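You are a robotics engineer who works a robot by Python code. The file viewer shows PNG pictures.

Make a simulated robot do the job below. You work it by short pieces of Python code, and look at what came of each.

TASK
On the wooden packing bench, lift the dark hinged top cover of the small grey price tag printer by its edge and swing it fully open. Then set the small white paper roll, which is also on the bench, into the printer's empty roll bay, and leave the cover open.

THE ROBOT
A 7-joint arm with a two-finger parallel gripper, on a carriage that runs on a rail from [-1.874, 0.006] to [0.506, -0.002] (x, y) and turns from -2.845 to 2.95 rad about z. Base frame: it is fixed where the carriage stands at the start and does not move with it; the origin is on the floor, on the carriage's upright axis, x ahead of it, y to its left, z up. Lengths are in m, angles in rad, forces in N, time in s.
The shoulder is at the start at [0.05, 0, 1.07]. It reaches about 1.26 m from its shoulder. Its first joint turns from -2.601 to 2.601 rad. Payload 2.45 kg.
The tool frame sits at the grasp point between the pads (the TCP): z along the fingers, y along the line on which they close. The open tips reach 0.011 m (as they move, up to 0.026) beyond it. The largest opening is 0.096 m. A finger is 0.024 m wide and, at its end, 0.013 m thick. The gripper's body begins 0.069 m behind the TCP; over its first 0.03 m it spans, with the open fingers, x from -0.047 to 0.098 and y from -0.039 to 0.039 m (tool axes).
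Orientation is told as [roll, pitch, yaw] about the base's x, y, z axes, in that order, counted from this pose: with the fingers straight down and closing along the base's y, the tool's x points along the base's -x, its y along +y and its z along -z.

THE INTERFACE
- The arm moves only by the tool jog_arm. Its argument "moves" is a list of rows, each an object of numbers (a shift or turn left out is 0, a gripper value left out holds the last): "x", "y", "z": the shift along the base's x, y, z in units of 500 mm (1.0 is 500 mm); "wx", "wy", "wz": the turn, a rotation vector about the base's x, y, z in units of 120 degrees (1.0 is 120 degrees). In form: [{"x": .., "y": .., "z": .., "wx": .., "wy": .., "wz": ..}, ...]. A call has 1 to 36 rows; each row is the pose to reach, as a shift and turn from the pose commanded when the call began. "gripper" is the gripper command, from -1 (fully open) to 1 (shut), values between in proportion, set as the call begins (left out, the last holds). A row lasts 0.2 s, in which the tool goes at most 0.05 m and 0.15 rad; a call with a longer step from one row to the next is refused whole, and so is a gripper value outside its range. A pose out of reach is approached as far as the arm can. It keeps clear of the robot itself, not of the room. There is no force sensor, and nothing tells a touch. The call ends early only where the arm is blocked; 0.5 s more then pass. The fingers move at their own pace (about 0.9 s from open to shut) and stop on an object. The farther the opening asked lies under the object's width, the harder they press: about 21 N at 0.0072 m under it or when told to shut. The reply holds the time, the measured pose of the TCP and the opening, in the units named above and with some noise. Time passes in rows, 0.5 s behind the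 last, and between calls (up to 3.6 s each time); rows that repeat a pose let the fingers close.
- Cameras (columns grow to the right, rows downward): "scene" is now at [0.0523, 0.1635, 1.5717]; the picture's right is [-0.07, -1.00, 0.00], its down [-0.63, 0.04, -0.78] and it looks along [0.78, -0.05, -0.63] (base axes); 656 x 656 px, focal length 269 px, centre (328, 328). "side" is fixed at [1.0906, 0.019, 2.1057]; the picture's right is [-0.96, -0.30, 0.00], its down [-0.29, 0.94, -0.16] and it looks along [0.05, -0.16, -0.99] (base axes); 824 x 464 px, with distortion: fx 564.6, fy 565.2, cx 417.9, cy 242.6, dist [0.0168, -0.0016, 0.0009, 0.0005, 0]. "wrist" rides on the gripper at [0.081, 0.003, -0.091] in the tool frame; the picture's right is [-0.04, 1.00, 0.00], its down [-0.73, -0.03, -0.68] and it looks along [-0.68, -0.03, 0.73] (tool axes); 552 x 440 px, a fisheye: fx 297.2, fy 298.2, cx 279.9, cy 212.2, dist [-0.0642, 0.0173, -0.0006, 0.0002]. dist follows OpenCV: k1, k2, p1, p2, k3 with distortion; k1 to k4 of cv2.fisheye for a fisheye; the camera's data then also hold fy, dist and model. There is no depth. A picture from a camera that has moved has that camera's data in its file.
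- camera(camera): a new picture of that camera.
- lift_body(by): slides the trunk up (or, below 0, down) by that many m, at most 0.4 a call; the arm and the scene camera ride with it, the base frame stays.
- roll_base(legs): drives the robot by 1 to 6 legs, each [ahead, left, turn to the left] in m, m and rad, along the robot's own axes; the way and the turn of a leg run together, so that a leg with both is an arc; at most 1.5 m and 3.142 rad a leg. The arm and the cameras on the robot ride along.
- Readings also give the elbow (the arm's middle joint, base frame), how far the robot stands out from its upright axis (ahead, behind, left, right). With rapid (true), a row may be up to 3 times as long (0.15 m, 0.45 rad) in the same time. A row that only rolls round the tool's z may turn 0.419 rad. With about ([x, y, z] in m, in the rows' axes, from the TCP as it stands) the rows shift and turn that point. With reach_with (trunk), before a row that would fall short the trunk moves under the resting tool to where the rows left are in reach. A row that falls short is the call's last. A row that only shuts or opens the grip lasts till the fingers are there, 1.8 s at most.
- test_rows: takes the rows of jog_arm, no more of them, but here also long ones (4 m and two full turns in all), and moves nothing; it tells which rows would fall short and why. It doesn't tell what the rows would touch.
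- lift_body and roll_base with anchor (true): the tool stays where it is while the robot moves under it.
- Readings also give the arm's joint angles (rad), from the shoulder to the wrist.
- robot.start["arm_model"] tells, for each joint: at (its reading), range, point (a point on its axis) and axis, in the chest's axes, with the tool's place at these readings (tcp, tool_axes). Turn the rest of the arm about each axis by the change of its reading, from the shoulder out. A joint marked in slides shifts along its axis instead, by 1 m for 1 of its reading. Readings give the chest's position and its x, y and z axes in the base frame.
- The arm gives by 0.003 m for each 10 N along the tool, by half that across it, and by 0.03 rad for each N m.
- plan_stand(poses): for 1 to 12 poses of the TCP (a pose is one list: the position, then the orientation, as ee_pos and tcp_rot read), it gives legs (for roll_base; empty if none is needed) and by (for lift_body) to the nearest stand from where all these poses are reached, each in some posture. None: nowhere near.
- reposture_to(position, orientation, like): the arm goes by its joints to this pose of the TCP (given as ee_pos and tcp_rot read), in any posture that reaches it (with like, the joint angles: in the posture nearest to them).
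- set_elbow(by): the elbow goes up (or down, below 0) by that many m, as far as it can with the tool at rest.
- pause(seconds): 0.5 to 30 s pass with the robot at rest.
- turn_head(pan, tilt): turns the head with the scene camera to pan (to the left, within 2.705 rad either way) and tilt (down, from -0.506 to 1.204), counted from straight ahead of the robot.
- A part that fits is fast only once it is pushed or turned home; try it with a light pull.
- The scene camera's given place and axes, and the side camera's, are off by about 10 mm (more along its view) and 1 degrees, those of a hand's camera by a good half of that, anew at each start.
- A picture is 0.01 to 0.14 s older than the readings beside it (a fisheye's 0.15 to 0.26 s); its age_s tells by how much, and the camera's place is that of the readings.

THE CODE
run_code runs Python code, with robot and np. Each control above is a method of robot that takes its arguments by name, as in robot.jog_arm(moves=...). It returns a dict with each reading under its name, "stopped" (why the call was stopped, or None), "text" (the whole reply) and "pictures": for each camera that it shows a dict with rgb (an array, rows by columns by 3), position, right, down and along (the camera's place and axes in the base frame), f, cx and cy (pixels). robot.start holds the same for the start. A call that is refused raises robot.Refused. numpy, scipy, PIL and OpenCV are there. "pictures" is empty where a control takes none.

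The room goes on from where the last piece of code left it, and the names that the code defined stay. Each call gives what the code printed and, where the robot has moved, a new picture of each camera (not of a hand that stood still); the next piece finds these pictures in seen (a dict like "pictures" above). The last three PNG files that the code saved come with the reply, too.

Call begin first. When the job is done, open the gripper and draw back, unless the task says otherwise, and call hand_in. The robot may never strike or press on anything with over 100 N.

Request:
begin()

```text
The code runs in /workdir/runs/start0.
time: 0.0
ee_pos: [0.7362, -0.5425, 1.2481]
tcp_rot: [0.0, -0.001, 0.0]
gripper_width: 0.0961
joint angles: [0.67, 1.995, 0.25, 0.25, 0.0, -1.995, -0.67]
elbow: [0.6638, -0.4852, 1.4229]
trunk travel left (down, up): [-0.575, 0.135]
robot x, y, heading: [0.0014, -0.0026, -0.003]
stands out: [0.787, 2.084, 0.3, 0.612]
chest position: [-0.0009, 0.0005, 1.0695]
chest axes: [[1.0, 0.0, 0.0], [0.0, 1.0, 0.0], [0.0, 0.0, 1.0]]
head pan, tilt: [-0.066, 0.679]
at 0 s; pictures: scene, wrist, side
```

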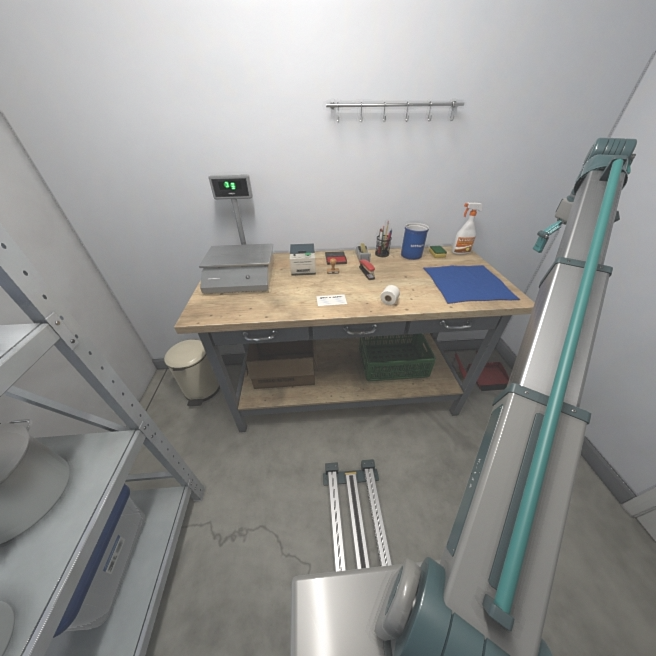

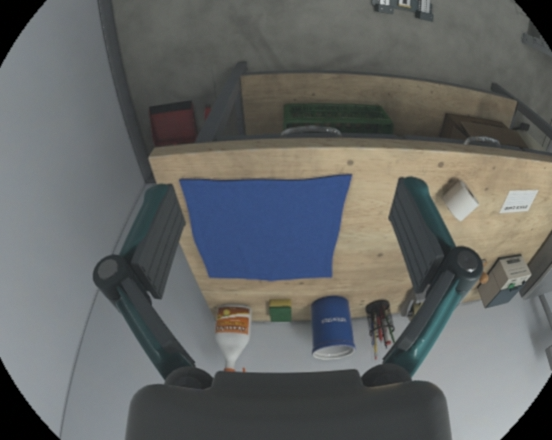

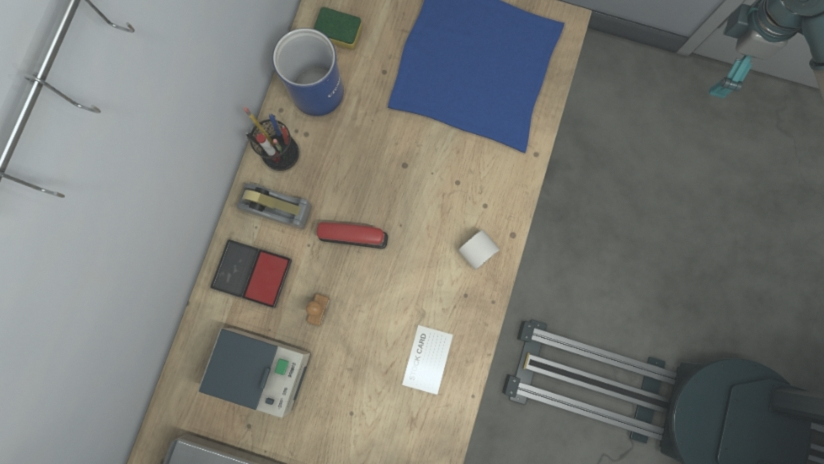

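```python
import numpy as np, cv2, json
from PIL import Image
print(robot.start.keys())
for k,v in robot.start.items():
    if k!='pictures': print(k, v)
for k,v in robot.start['pictures'].items():
    print(k, {a:b for a,b in v.items() if a!='rgb'})
def crop(p, box, s, name):
    rgb = p['rgb'] if isinstance(p,dict) else p
    im = Image.fromarray(rgb).crop(box)
    im = im.resize((int(im.width*s), int(im.height*s)), Image.BICUBIC)
    im.save(name)
P=robot.start['pictures']
crop(P['side'],(180,300,340,440),6,'a.png')
crop(P['scene'],(270,225,420,320),6,'b.png')
crop(P['side'],(440,210,520,290),8,'c.png')
```

```text
dict_keys(['stopped', 'text', 'time', 'ee_pos', 'tcp_rot', 'gripper_width', 'joint angles', 'elbow', 'trunk travel left (down, up)', 'robot x, y, heading', 'stands out', 'chest position', 'chest axes', 'head pan, tilt', 'pictures', 'arm_model'])
stopped None
text time: 0.0
ee_pos: [0.7362, -0.5425, 1.2481]
tcp_rot: [0.0, -0.001, 0.0]
gripper_width: 0.0961
joint angles: [0.67, 1.995, 0.25, 0.25, 0.0, -1.995, -0.67]
elbow: [0.6638, -0.4852, 1.4229]
trunk travel left (down, up): [-0.575, 0.135]
robot x, y, heading: [0.0014, -0.0026, -0.003]
stands out: [0.787, 2.084, 0.3, 0.612]
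chest position: [-0.0009, 0.0005, 1.0695]
chest axes: [[1.0, 0.0, 0.0], [0.0, 1.0, 0.0], [0.0, 0.0, 1.0]]
head pan, tilt: [-0.066, 0.679]
time 0.0
ee_pos [0.7362, -0.5425, 1.2481]
tcp_rot [0.0, -0.001, 0.0]
gripper_width 0.0961
joint angles [0.67, 1.995, 0.25, 0.25, 0.0, -1.995, -0.67]
elbow [0.6638, -0.4852, 1.4229]
trunk travel left (down, up) [-0.575, 0.135]
robot x, y, heading [0.0014, -0.0026, -0.003]
stands out [0.787, 2.084, 0.3, 0.612]
chest position [-0.0009, 0.0005, 1.0695]
chest axes [[1.0, 0.0, 0.0], [0.0, 1.0, 0.0], [0.0, 0.0, 1.0]]
head pan, tilt [-0.066, 0.679]
arm_model {'at': [0.67021, 1.99526, 0.24941, 0.24941, 0.0, -1.99526, -0.67021], 'range': [[-2.56563, 2.56563], [0.66323, 2.40855], [0.0, 0.29671], [0.0, 0.29671], [-2.86234, 2.86234], [-2.00713, 2.00713], [-3.00197, 3.00197]], 'point': [[0.05, 0.0, -0.13], [0.05, 0.0, 0.0], [0.4709, -0.3336, 0.2427], [0.6633, -0.486, 0.3536], [0.6633, -0.486, 0.3536], [0.7347, -0.5426, 0.3948], [0.7347, -0.5426, 0.3298]], 'axis': [[0.0, 0.0, -1.0], [-0.6211, -0.7837, 0.0], [0.7142, -0.566, 0.4118], [0.7142, -0.566, 0.4118], [0.7142, -0.566, 0.4118], [-0.6211, -0.7837, 0.0001], [0.0, -0.0001, -1.0]], 'slides': [False, False, True, True, False, False, False], 'tcp': [0.7347, -0.5426, 0.1782], 'tool_axes': [[-1.0, -0.0001, 0.0], [-0.0001, 1.0, -0.0001], [0.0, -0.0001, -1.0]]}
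scene {'position': array([0.0523, 0.1635, 1.5717]), 'right': array([-0.0664, -0.9978,  0.    ]), 'down': array([-0.6272,  0.0417, -0.7778]), 'along': array([ 0.776 , -0.0517, -0.6286]), 'f': 269.1, 'cx': 328.0, 'cy': 328.0, 'age_s': 0.027}
wrist {'position': array([ 0.6542, -0.5391,  1.3398]), 'right': array([ 4.160e-02,  9.991e-01, -2.000e-04]), 'down': array([ 0.7339, -0.0304,  0.6786]), 'along': array([ 0.678 , -0.0283, -0.7345]), 'f': 297.2, 'cx': 279.9, 'cy': 212.2, 'fy': 298.2, 'dist': array([-0.0642,  0.0173, -0.0006,  0.0002]), 'model': 'fisheye', 'age_s': 0.193}
side {'position': array([1.0906, 0.019 , 2.1057]), 'right': array([-0.9551, -0.2963,  0.    ]), 'down': array([-0.2923,  0.942 , -0.1647]), 'along': array([ 0.0488, -0.1573, -0.9863]), 'f': 564.6, 'cx': 417.9, 'cy': 242.6, 'fy': 565.2, 'dist': array([ 0.0168, -0.0016,  0.0009,  0.0005,  0.    ]), 'model': 'radial', 'age_s': 0.027}
at 0 s; pictures: a.png, b.png, c.png
```

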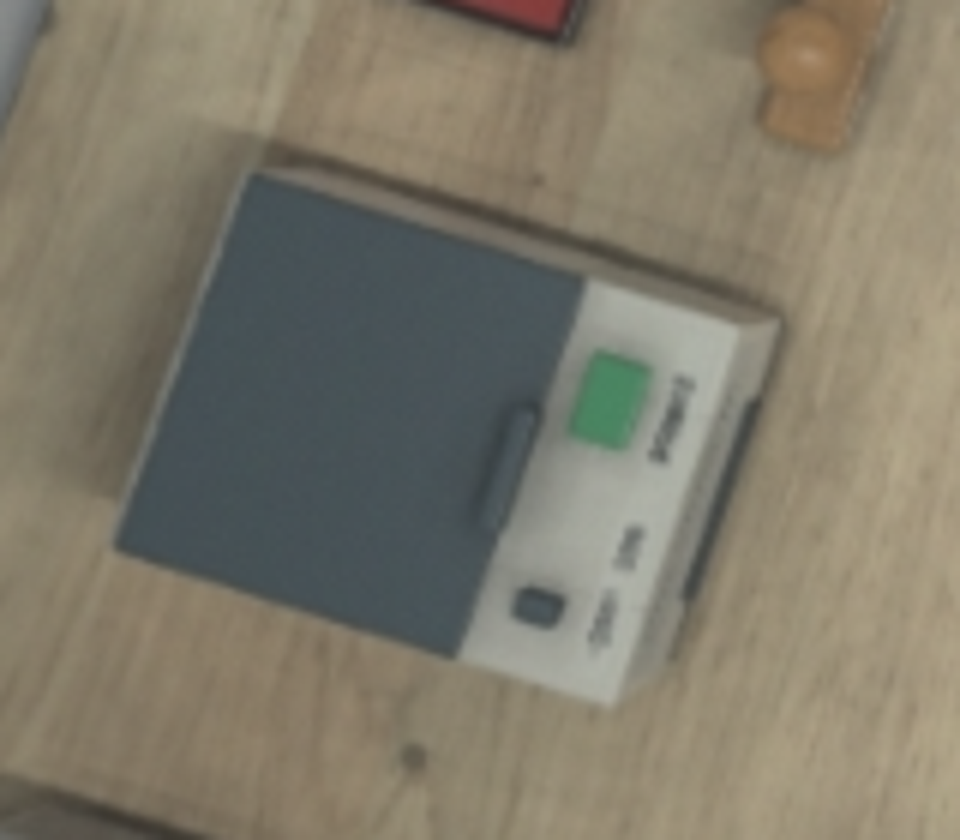

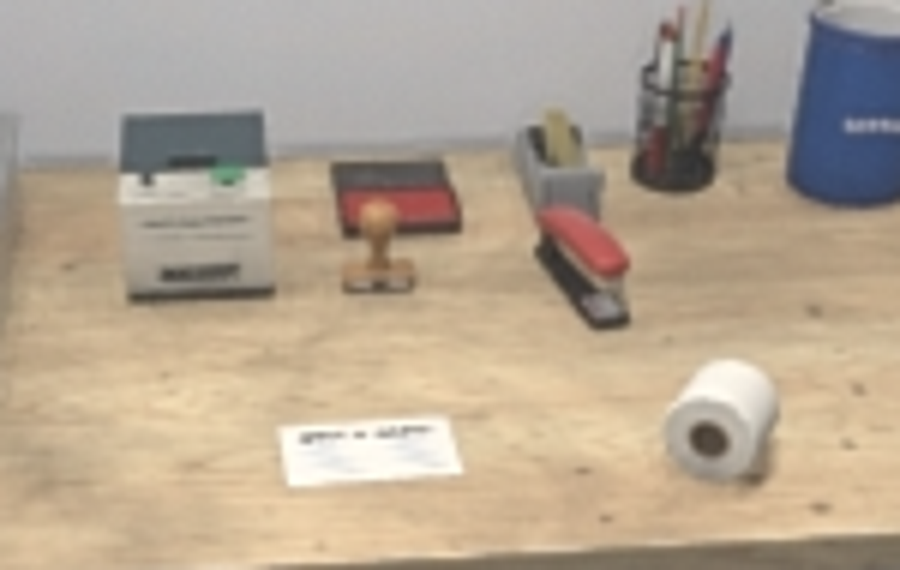

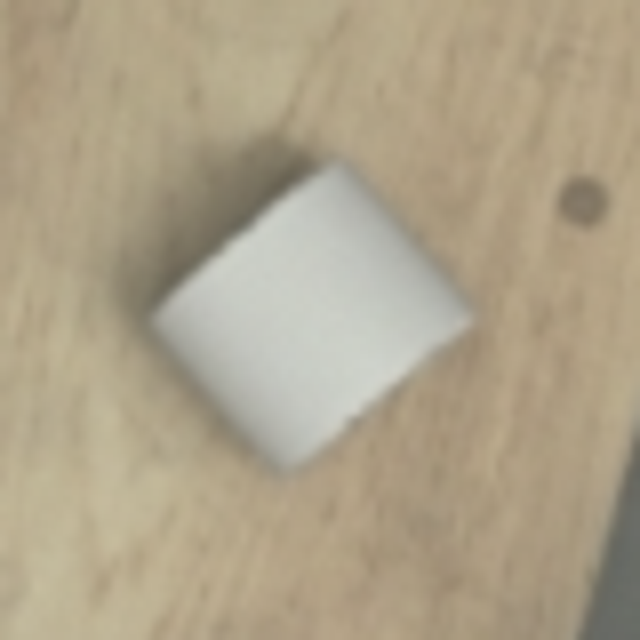

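```python
from scipy.spatial.transform import Rotation as Rot
def ray(p,u,v):
    f=p['f']; fy=p.get('fy',f)
    K=np.array([[f,0,p['cx']],[0,fy,p['cy']],[0,0,1]],float)
    pt=np.array([[[u,v]]],float)
    m=p.get('model')
    if m=='fisheye':
        x,y=cv2.fisheye.undistortPoints(pt,K,np.array(p['dist'],float).reshape(4,1))[0,0]
    elif m=='radial':
        x,y=cv2.undistortPoints(pt,K,np.array(p['dist'],float))[0,0]
    else:
        x=(u-p['cx'])/f;y=(v-p['cy'])/fy
    d=x*np.array(p['right'])+y*np.array(p['down'])+np.array(p['along'])
    return np.array(p['position'],float), d/np.linalg.norm(d)
def proj(p,X):
    X=np.atleast_2d(np.array(X,float))-np.array(p['position'])
    c=np.stack([X@np.array(p['right']),X@np.array(p['down']),X@np.array(p['along'])],1)
    f=p['f']; fy=p.get('fy',f)
    K=np.array([[f,0,p['cx']],[0,fy,p['cy']],[0,0,1]],float)
    m=p.get('model')
    if m=='fisheye':
        r=np.hypot(c[:,0],c[:,1]); th=np.arctan2(r,c[:,2]); k=p['dist']
        td=th*(1+k[0]*th**2+k[1]*th**4+k[2]*th**6+k[3]*th**8)
        s=td/np.maximum(r,1e-12)
        return np.stack([f*c[:,0]*s+p['cx'],fy*c[:,1]*s+p['cy']],1)
    d=np.array(p['dist'],float) if m=='radial' else np.zeros(5)
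    return cv2.projectPoints(c.reshape(-1,1,3),np.zeros(3),np.zeros(3),K,d)[0].reshape(-1,2)
def tri(obs):
    A=np.zeros((3,3));b=np.zeros(3);rs=[ray(*o) for o in obs]
    for o,d in rs:
        M=np.eye(3)-np.outer(d,d);A+=M;b+=M@o
    X=np.linalg.solve(A,b)
    return X,[float(np.linalg.norm(np.cross(X-o,d))) for o,d in rs]
def onz(p,u,v,z):
    o,d=ray(p,u,v);return o+d*(z-o[2])/d[2]
np.set_printoptions(precision=4,suppress=True)
S=P['side'];C=P['scene'];W=P['wrist']
sa=lambda x,y:(S,180+x/6-.5,300+y/6-.5)
sb=lambda x,y:(C,270+x/6-.5,225+y/6-.5)
print('cover back right',tri([sa(250,175),sb(262,111)]))
print('cover back left',tri([sa(115,548),sb(122,115)]))
print('cover front right',tri([sa(585,280),sb(268,167)]))
print('cover front left',tri([sa(457,658),sb(120,173)]))
print('green',tri([sa(610,400),sb(229,174)]))
print('front bottom right',tri([sa(783,318),sb(274,293)]))
print('card', tri([(S,418,325),sb(448,417)]),tri([(S,452,334),sb(462,473)]),tri([(S,437,394),sb(288,486)]),tri([(S,402,385),sb(278,427)]))
print('roll', tri([(S,479,249),sb(722,420),(W,460,199)]))
print('mat', tri([(S,526,152),(C,447,303),(W,352,174)]),tri([(S,388,106),(C,424,268),(W,332,277)]))
```

```text
cover back right (array([1.4531, 0.1318, 1.0209]), [0.017630327952225643, 0.017630327952225654])
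cover back left (array([1.453 , 0.2537, 1.0189]), [0.01964438775419392, 0.019644387754193835])
cover front right (array([1.3419, 0.1307, 1.0166]), [0.01653110314123154, 0.01653110314123155])
cover front left (array([1.3412, 0.2528, 1.0137]), [0.01785880667815594, 0.017858806678156064])
green (array([1.3211, 0.1631, 1.0201]), [0.016736427385418057, 0.016736427385418067])
front bottom right (array([1.294 , 0.1303, 0.9252]), [0.01606735849518455, 0.01606735849518457])
card (array([1.0992, 0.0074, 0.9188]), [0.012164948425637034, 0.012164948425636982]) (array([1.0264, 0.0047, 0.916 ]), [0.012807950054871783, 0.012807950054871816]) (array([1.0203, 0.1307, 0.9135]), [0.013895978082323778, 0.013895978082323726]) (array([1.0941, 0.1351, 0.9173]), [0.014347254130077198, 0.014347254130077175])
roll (array([ 1.0187, -0.1793,  0.9452]), [0.012084319382076252, 0.01571353429217024, 0.016297371576821276])
mat (array([ 0.9785, -0.4221,  0.9179]), [0.010775425645804276, 0.014314562717194534, 0.01754239305491822]) (array([ 1.3015, -0.4323,  0.9188]), [0.010963994473102359, 0.016178875226267046, 0.01861838122607039])
at 0 s; pictures: none, as the robot has not moved
```

```python
R0=np.diag([-1.,1.,-1.])
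def Rof(rpy): return Rot.from_euler('xyz',rpy).as_matrix()@R0
def rpyof(R): return Rot.from_matrix(R@R0.T).as_euler('xyz')
st={'last':robot.start,'p':np.array(robot.start['ee_pos']),'R':Rof(robot.start['tcp_rot'])}
def show(r):
    print('t',r['time'],'pos',r['ee_pos'],'rot',r['tcp_rot'],'w',r['gripper_width'],'q',r['joint angles'],'stopped',r['stopped'])
def sync(r):
    st['last']=r; st['p']=np.array(r['ee_pos']); st['R']=Rof(r['tcp_rot'])
def mkrows(poses):
    rows=[]
    for p,R in poses:
        d=(np.array(p)-st['p'])/0.5
        w=Rot.from_matrix(R@st['R'].T).as_rotvec()/np.radians(120)
        rows.append(dict(x=float(d[0]),y=float(d[1]),z=float(d[2]),wx=float(w[0]),wy=float(w[1]),wz=float(w[2])))
    return rows
def interp(p0,Ra,p1,Rb,step=0.04,astep=0.12):
    w=Rot.from_matrix(Rb@Ra.T).as_rotvec()
    n=max(1,int(np.ceil(max(np.linalg.norm(p1-p0)/step,np.linalg.norm(w)/astep))))
    return [(p0+(p1-p0)*i/n,Rot.from_rotvec(w*i/n).as_matrix()@Ra) for i in range(1,n+1)]
def run(poses,grip=None,quiet=False):
    r=None
    for i in range(0,len(poses),36):
        ch=poses[i:i+36]
        kw={} if grip is None else {'gripper':float(grip)}
        r=robot.jog_arm(moves=mkrows(ch),**kw)
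        st['last']=r
        err=np.linalg.norm(np.array(r['ee_pos'])-ch[-1][0])
        if r['stopped'] or err>0.01:
            print('!!',r['text']); sync(r); return r
        st['p']=np.array(ch[-1][0]); st['R']=ch[-1][1]
    if not quiet: show(r)
    return r
def goto(p,rpy=None,grip=None,step=0.04,astep=0.12,hold=0,quiet=False):
    R=st['R'] if rpy is None else (np.array(rpy) if np.shape(rpy)==(3,3) else Rof(rpy))
    ps=interp(st['p'],st['R'],np.array(p,float),R,step,astep)
    return run(ps+[ps[-1]]*hold,grip,quiet)
def test(p,rpy):
    print(robot.test_rows(moves=mkrows([(np.array(p),Rof(rpy))]))['text'])
r=robot.lift_body(by=0.08); sync(r); show(r)
r=goto([0.70,-0.05,1.28],[0,0,0])
print(r['text'])
r=robot.roll_base(legs=[[0.40,0,0]]); sync(r); print(r['text'])
```

```text
t 1.6 pos [0.7353, -0.5423, 1.3285] rot [0.0, -0.001, 0.0] w 0.0961 q [0.67, 1.997, 0.25, 0.25, 0.0, -1.997, -0.67] stopped None
!! time: 3.4
ee_pos: [0.722, -0.3536, 1.3079]
tcp_rot: [-0.009, -0.016, 0.0]
gripper_width: 0.0961
joint angles: [0.485, 2.032, 0.192, 0.192, 0.002, -2.012, -0.483]
elbow: [0.6413, -0.3093, 1.4802]
out of reach, approached as far as the arm can: row 6 (row 6: joint 6 at its end (1 is at the shoulder); short by 0.038 m and 0.017 rad)
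joints allow a turn about the tool's z of: [3.491, -2.443]
trunk travel left (down, up): [-0.655, 0.055]
robot x, y, heading: [0.0014, -0.0026, -0.003]
stands out: [0.769, 2.084, 0.3, 0.423]
chest position: [-0.0, 0.0001, 1.1501]
chest axes: [[1.0, 0.0, 0.0], [0.0, 1.0, -0.0002], [0.0, 0.0002, 1.0]]
head pan, tilt: [-0.066, 0.679]
time: 3.4
ee_pos: [0.722, -0.3536, 1.3079]
tcp_rot: [-0.009, -0.016, 0.0]
gripper_width: 0.0961
joint angles: [0.485, 2.032, 0.192, 0.192, 0.002, -2.012, -0.483]
elbow: [0.6413, -0.3093, 1.4802]
out of reach, approached as far as the arm can: row 6 (row 6: joint 6 at its end (1 is at the shoulder); short by 0.038 m and 0.017 rad)
joints allow a turn about the tool's z of: [3.491, -2.443]
trunk travel left (down, up): [-0.655, 0.055]
robot x, y, heading: [0.0014, -0.0026, -0.003]
stands out: [0.769, 2.084, 0.3, 0.423]
chest position: [-0.0, 0.0001, 1.1501]
chest axes: [[1.0, 0.0, 0.0], [0.0, 1.0, -0.0002], [0.0, 0.0002, 1.0]]
head pan, tilt: [-0.066, 0.679]
time: 5.7
ee_pos: [1.1216, -0.3582, 1.3062]
tcp_rot: [-0.006, -0.015, -0.004]
gripper_width: 0.0961
joint angles: [0.485, 2.032, 0.192, 0.192, 0.002, -2.014, -0.483]
elbow: [1.0413, -0.3116, 1.4785]
trunk travel left (down, up): [-0.654, 0.056]
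robot x, y, heading: [0.4, -0.0038, -0.003]
stands out: [0.771, 2.484, 0.3, 0.423]
chest position: [0.4015, -0.002, 1.1488]
chest axes: [[1.0, -0.0032, -0.0013], [0.0032, 1.0, 0.0], [0.0013, 0.0, 1.0]]
head pan, tilt: [-0.066, 0.679]
at 6 s; pictures: scene, wrist, side
```

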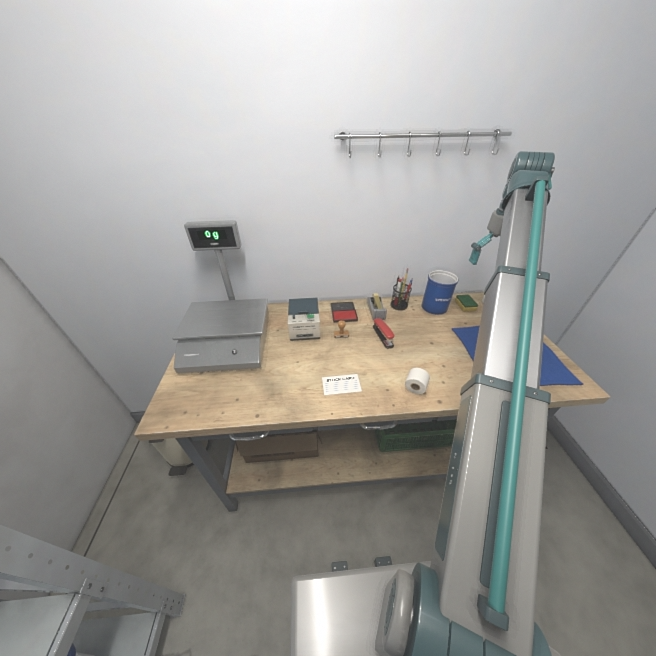

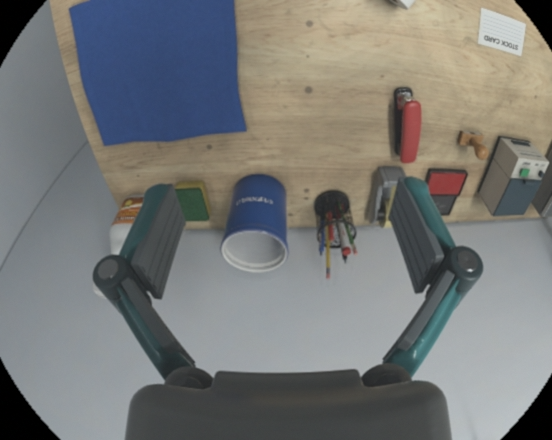

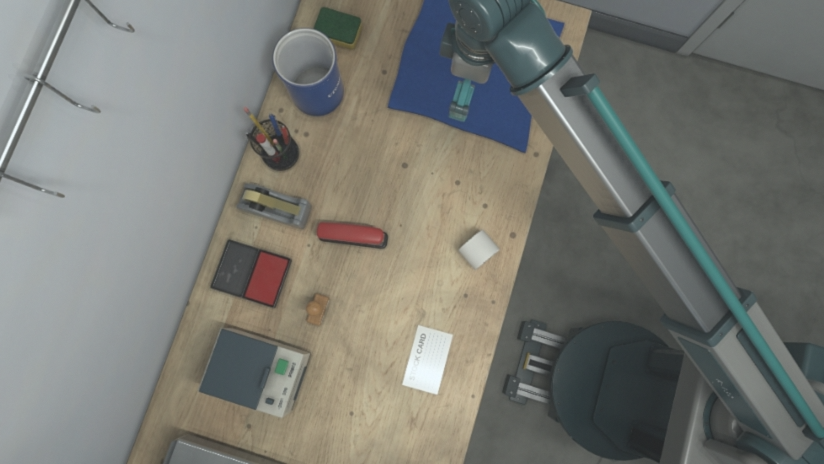

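```python
views=[]
def snap(name=None):
    robot.pause(seconds=0.5)
    r=robot.camera(camera='wrist'); p=r['pictures']['wrist']; p['ee']=(r.get('ee_pos'),r.get('tcp_rot'))
    views.append(p)
    if name: crop(p,(0,0,552,440),2,name)
    print('view',len(views)-1,p['position'],p['ee'])
    return p
goto([1.13,-0.33,1.20],[0,0,0])
goto([1.15,0.0,1.17],[0,0,0]); snap('a.png')
goto([1.22,0.17,1.12],[0,0,0]); snap('b.png')
```

```text
t 6.9 pos [1.1281, -0.329, 1.2021] rot [0.001, -0.001, 0.004] w 0.0961 q [0.447, 1.913, 0.171, 0.171, 0.002, -1.915, -0.454] stopped None
t 9.1 pos [1.1469, -0.0, 1.1711] rot [-0.001, -0.001, 0.004] w 0.0961 q [-0.005, 1.901, 0.138, 0.138, 0.0, -1.901, 0.0] stopped None
view 0 [1.0658 0.002  1.2622] (None, None)
t 11.1 pos [1.2172, 0.1706, 1.1198] rot [-0.001, 0.0, 0.003] w 0.0961 q [-0.223, 1.805, 0.175, 0.175, 0.0, -1.806, 0.216] stopped None
view 1 [1.1367 0.1717 1.2111] (None, None)
at 12 s; pictures: scene, wrist, side, a.png, b.png
```

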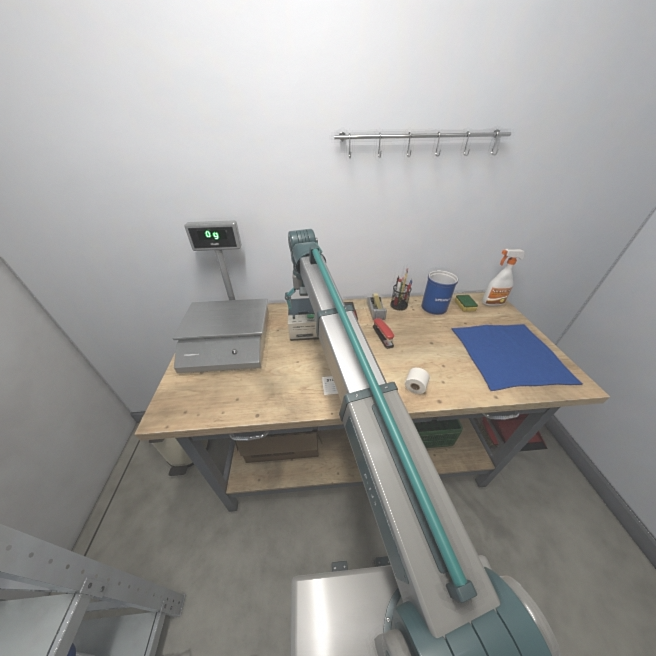

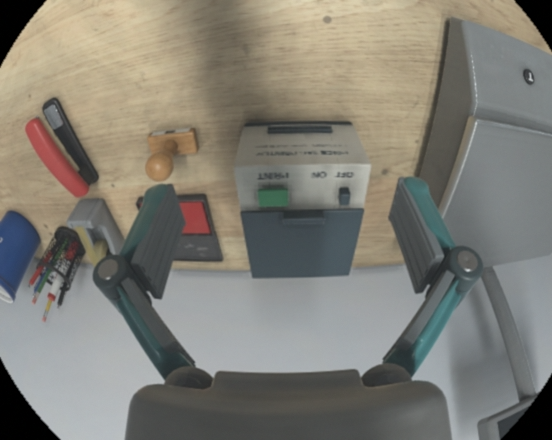

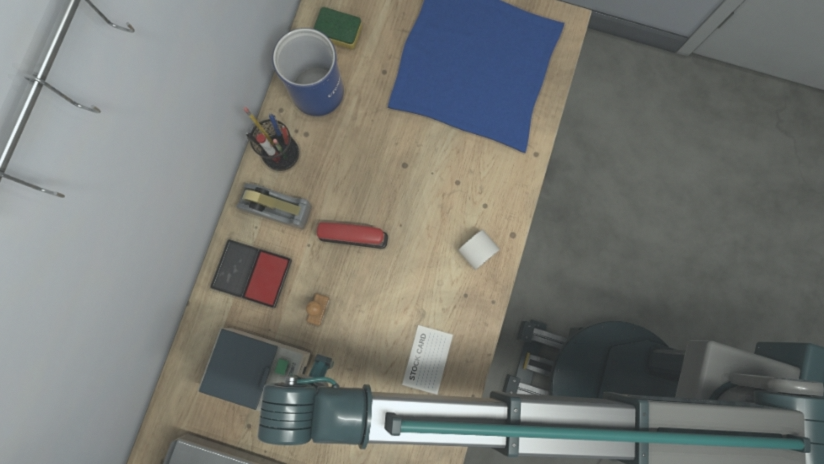

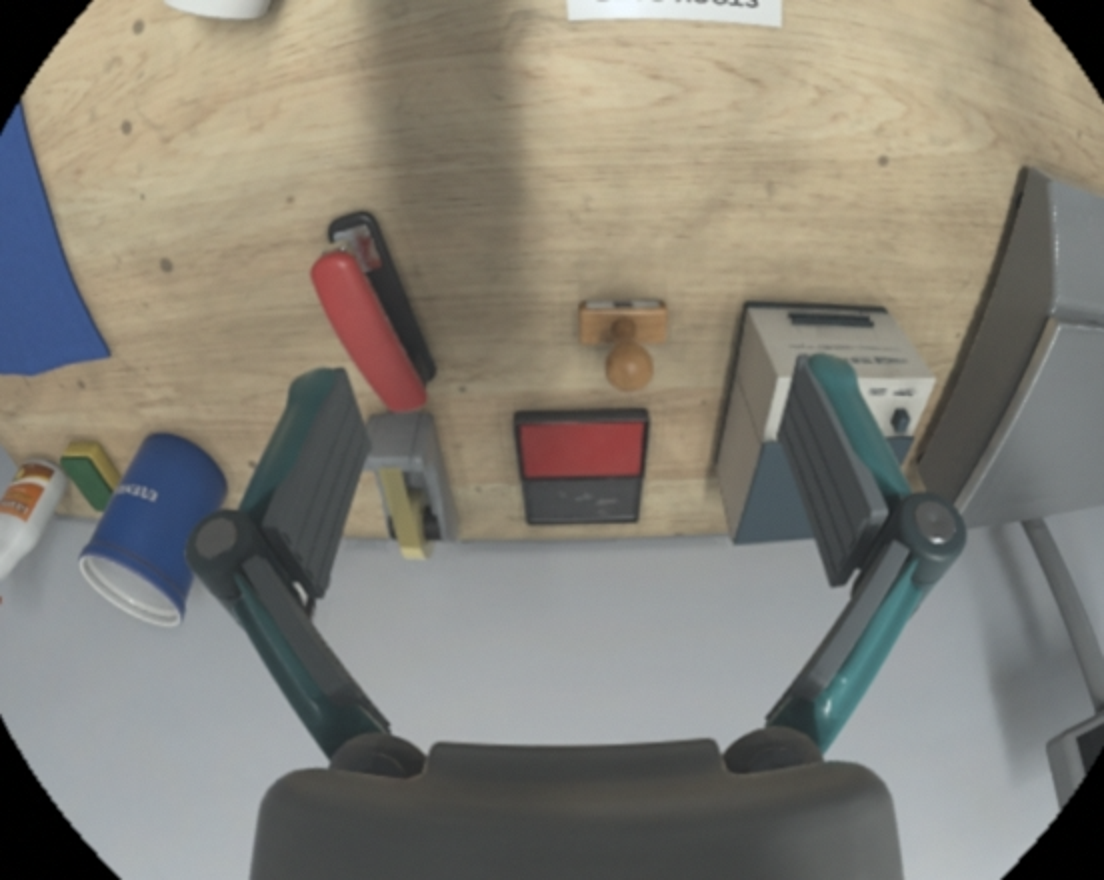

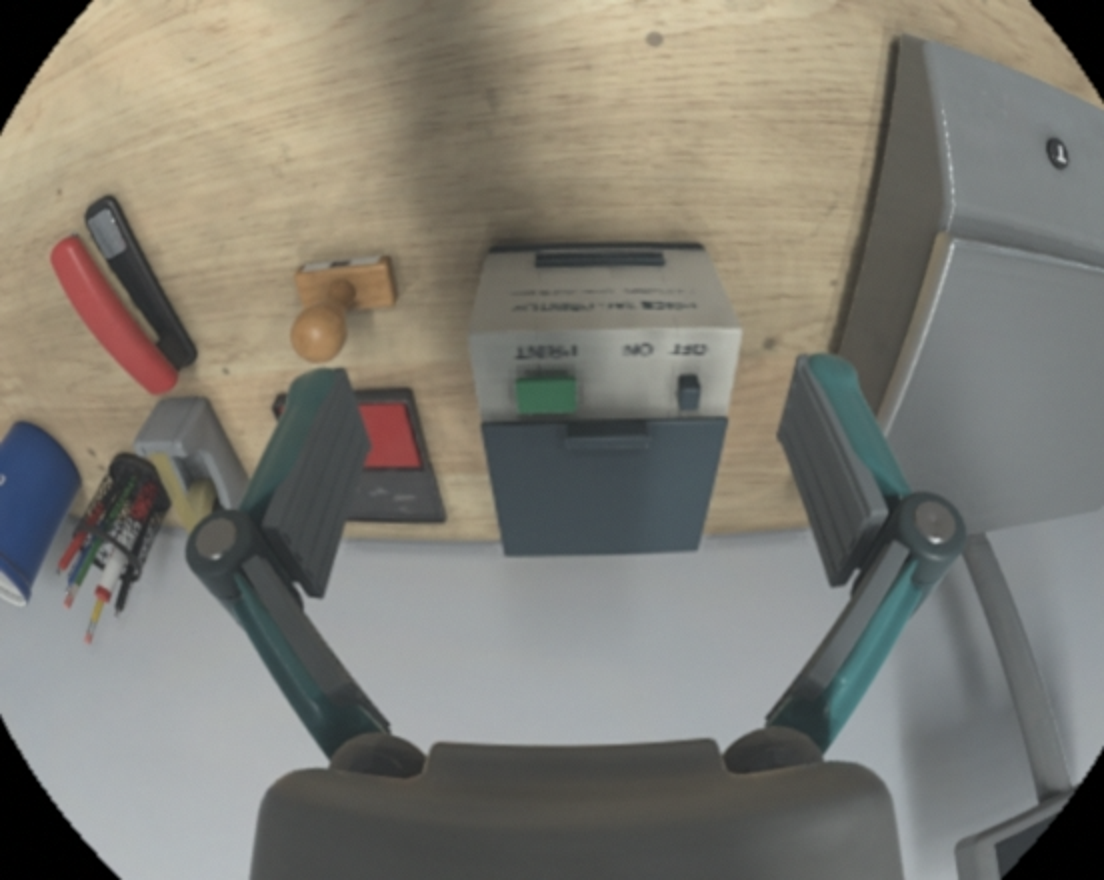

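```python
def snap(name=None,box=(0,0,552,440),s=2):
    r0=robot.pause(seconds=0.5)
    r=robot.camera(camera='wrist'); p=r['pictures']['wrist']; p['ee']=(r0.get('ee_pos'),r0.get('tcp_rot'))
    views.append(p)
    if name: crop(p,box,s,name)
    print('view',len(views)-1,p['position'],p['ee'])
    return p
goto([1.30,0.19,1.07],[0,0,0]); snap('a.png')
goto([1.33,0.13,1.10],[0,0,0.8]); snap('b.png')
goto([1.35,0.14,1.07],[0,0,1.57]); snap('c.png')
```

```text
t 12.7 pos [1.2977, 0.1892, 1.0708] rot [0.001, 0.002, 0.002] w 0.0961 q [-0.225, 1.728, 0.209, 0.209, 0.003, -1.73, 0.218] stopped None
view 2 [1.2161 0.1928 1.1623] ([1.2978, 0.1892, 1.0706], [0.003, 0.001, 0.002])
t 15.1 pos [1.3281, 0.1316, 1.0999] rot [0.002, 0.0, 0.798] w 0.0961 q [-0.154, 1.758, 0.222, 0.222, 0.0, -1.759, -0.651] stopped None
view 3 [1.2694 0.0742 1.1914] ([1.3281, 0.1313, 1.0999], [0.0, 0.0, 0.796])
t 17.4 pos [1.348, 0.141, 1.07] rot [0.005, 0.003, 1.567] w 0.0961 q [-0.161, 1.721, 0.23, 0.23, -0.002, -1.724, -1.41] stopped None
view 4 [1.3442 0.0601 1.1629] ([1.3479, 0.1409, 1.0701], [0.005, 0.003, 1.565])
at 18 s; pictures: scene, wrist, side, a.png, b.png, c.png
```

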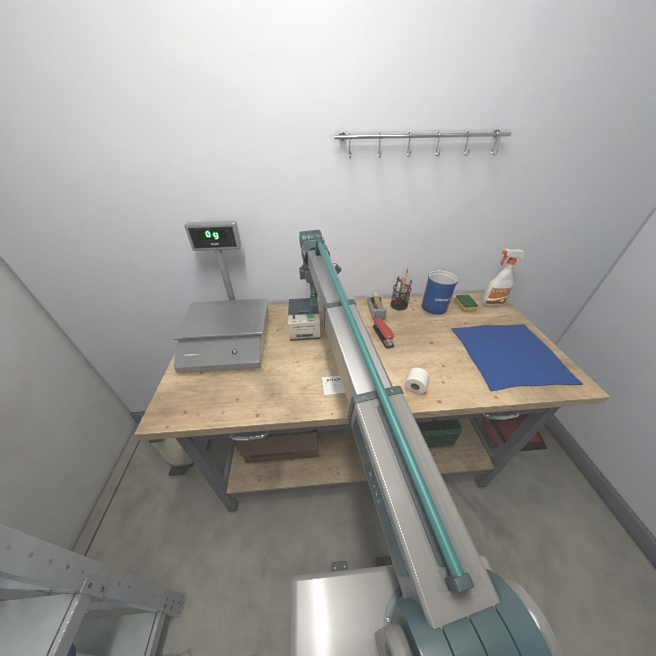

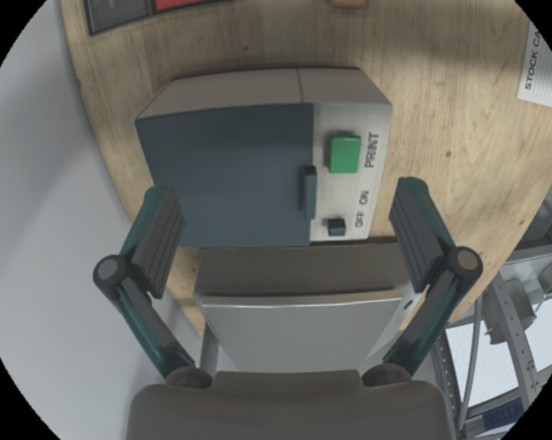

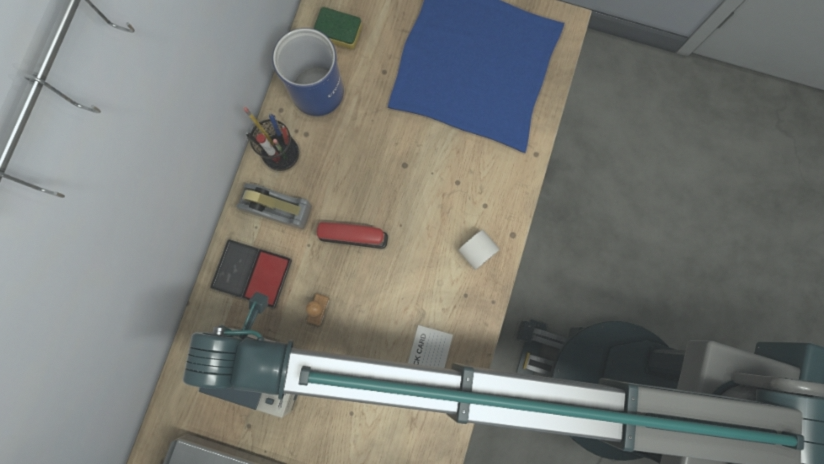

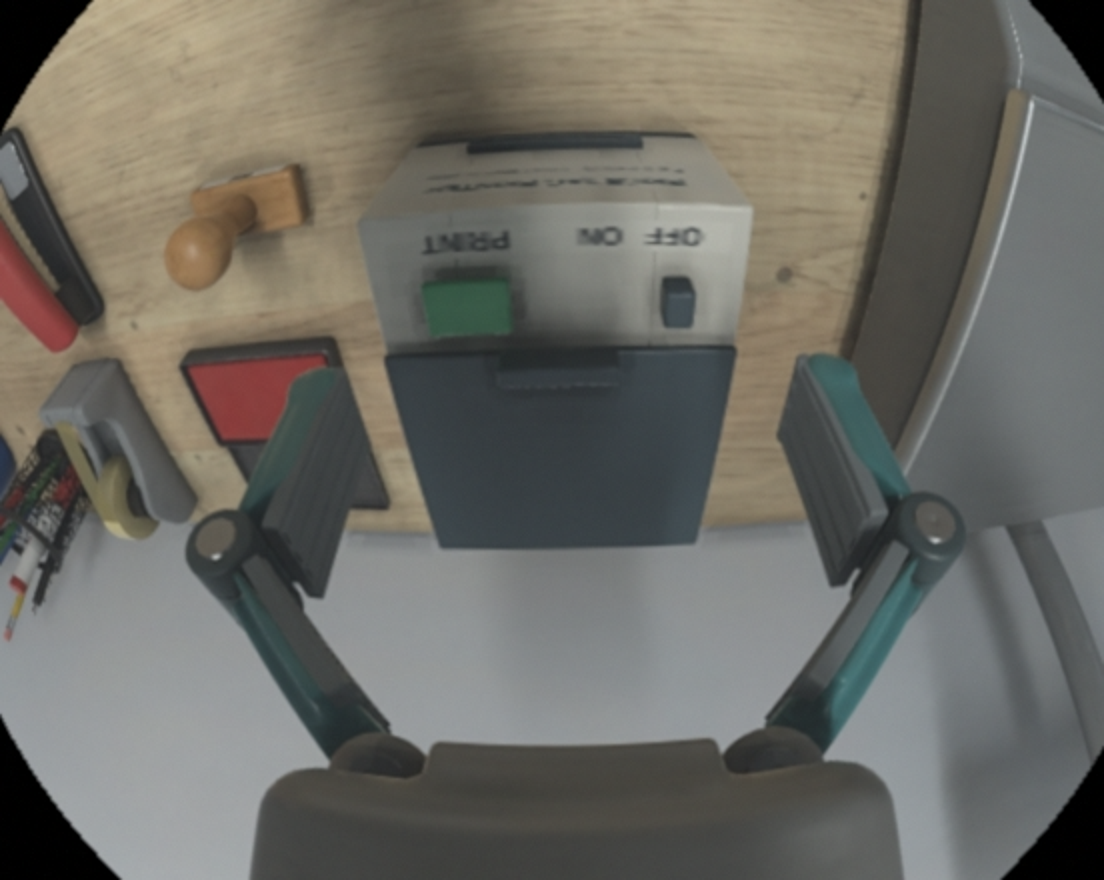

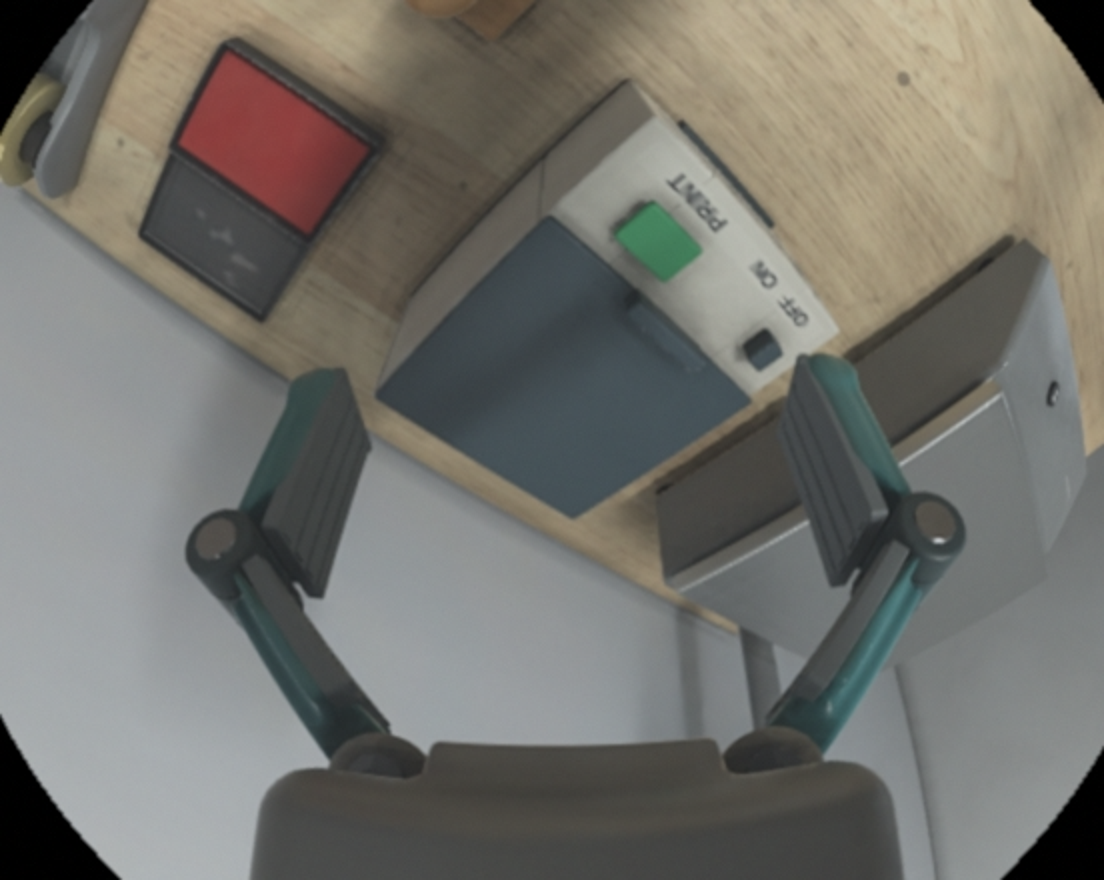

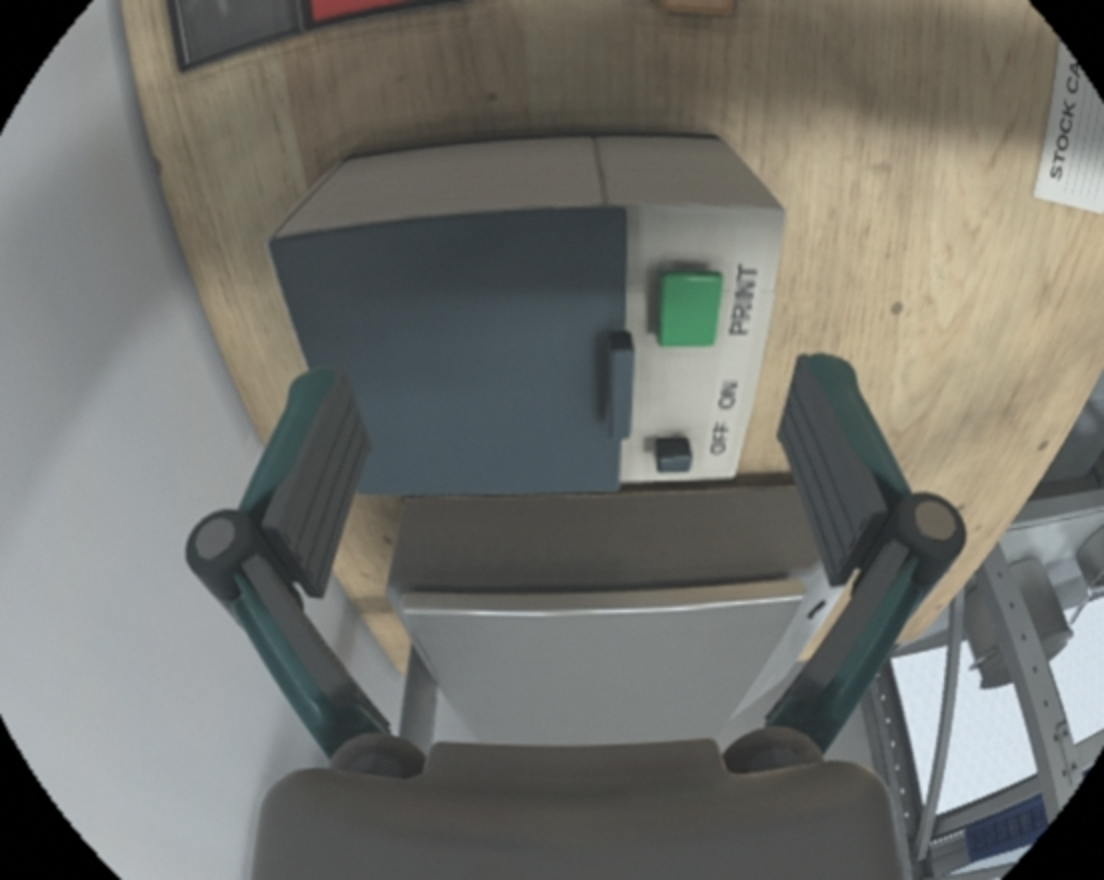

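```python
goto([1.35,0.18,1.09],[0,0,0]); snap()
goto([1.33,0.23,1.10],[0,0,-0.8]); snap('a.png')
goto([1.35,0.22,1.09],[0,0,-1.57]); snap('b.png')
goto([1.30,0.19,1.10],[0,0,0])
goto([1.27,0.19,1.07],[0,0.35,0]); snap('c.png')
```

```text
t 21.1 pos [1.3468, 0.1816, 1.0895] rot [-0.004, 0.002, -0.004] w 0.0961 q [-0.204, 1.742, 0.236, 0.236, -0.003, -1.744, 0.204] stopped None
view 5 [1.2671 0.1837 1.183 ] ([1.3468, 0.1817, 1.0892], [-0.004, 0.002, -0.002])
t 23.5 pos [1.3284, 0.2309, 1.1009] rot [-0.007, 0.0, -0.805] w 0.0961 q [-0.262, 1.754, 0.232, 0.232, -0.003, -1.758, 1.063] stopped None
view 6 [1.275  0.2907 1.1929] ([1.3285, 0.231, 1.1009], [-0.006, -0.001, -0.804])
t 25.8 pos [1.3486, 0.2199, 1.0911] rot [-0.002, 0.0, -1.573] w 0.0961 q [-0.246, 1.74, 0.239, 0.239, -0.002, -1.742, 1.815] stopped None
view 7 [1.3511 0.3027 1.1821] ([1.3484, 0.2199, 1.0912], [-0.002, 0.0, -1.573])
t 29.5 pos [1.2988, 0.1913, 1.1001] rot [0.002, 0.0, 0.001] w 0.0961 q [-0.225, 1.761, 0.213, 0.213, 0.002, -1.763, 0.222] stopped None
t 30.6 pos [1.2714, 0.1903, 1.0732] rot [0.002, 0.304, 0.002] w 0.0961 q [-0.216, 1.714, 0.229, 0.229, 0.072, -2.009, 0.232] stopped None
view 8 [1.2204 0.1931 1.1831] ([1.2715, 0.1904, 1.0729], [0.002, 0.304, 0.002])
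at 31 s; pictures: scene, wrist, side, a.png, b.png, c.png
```

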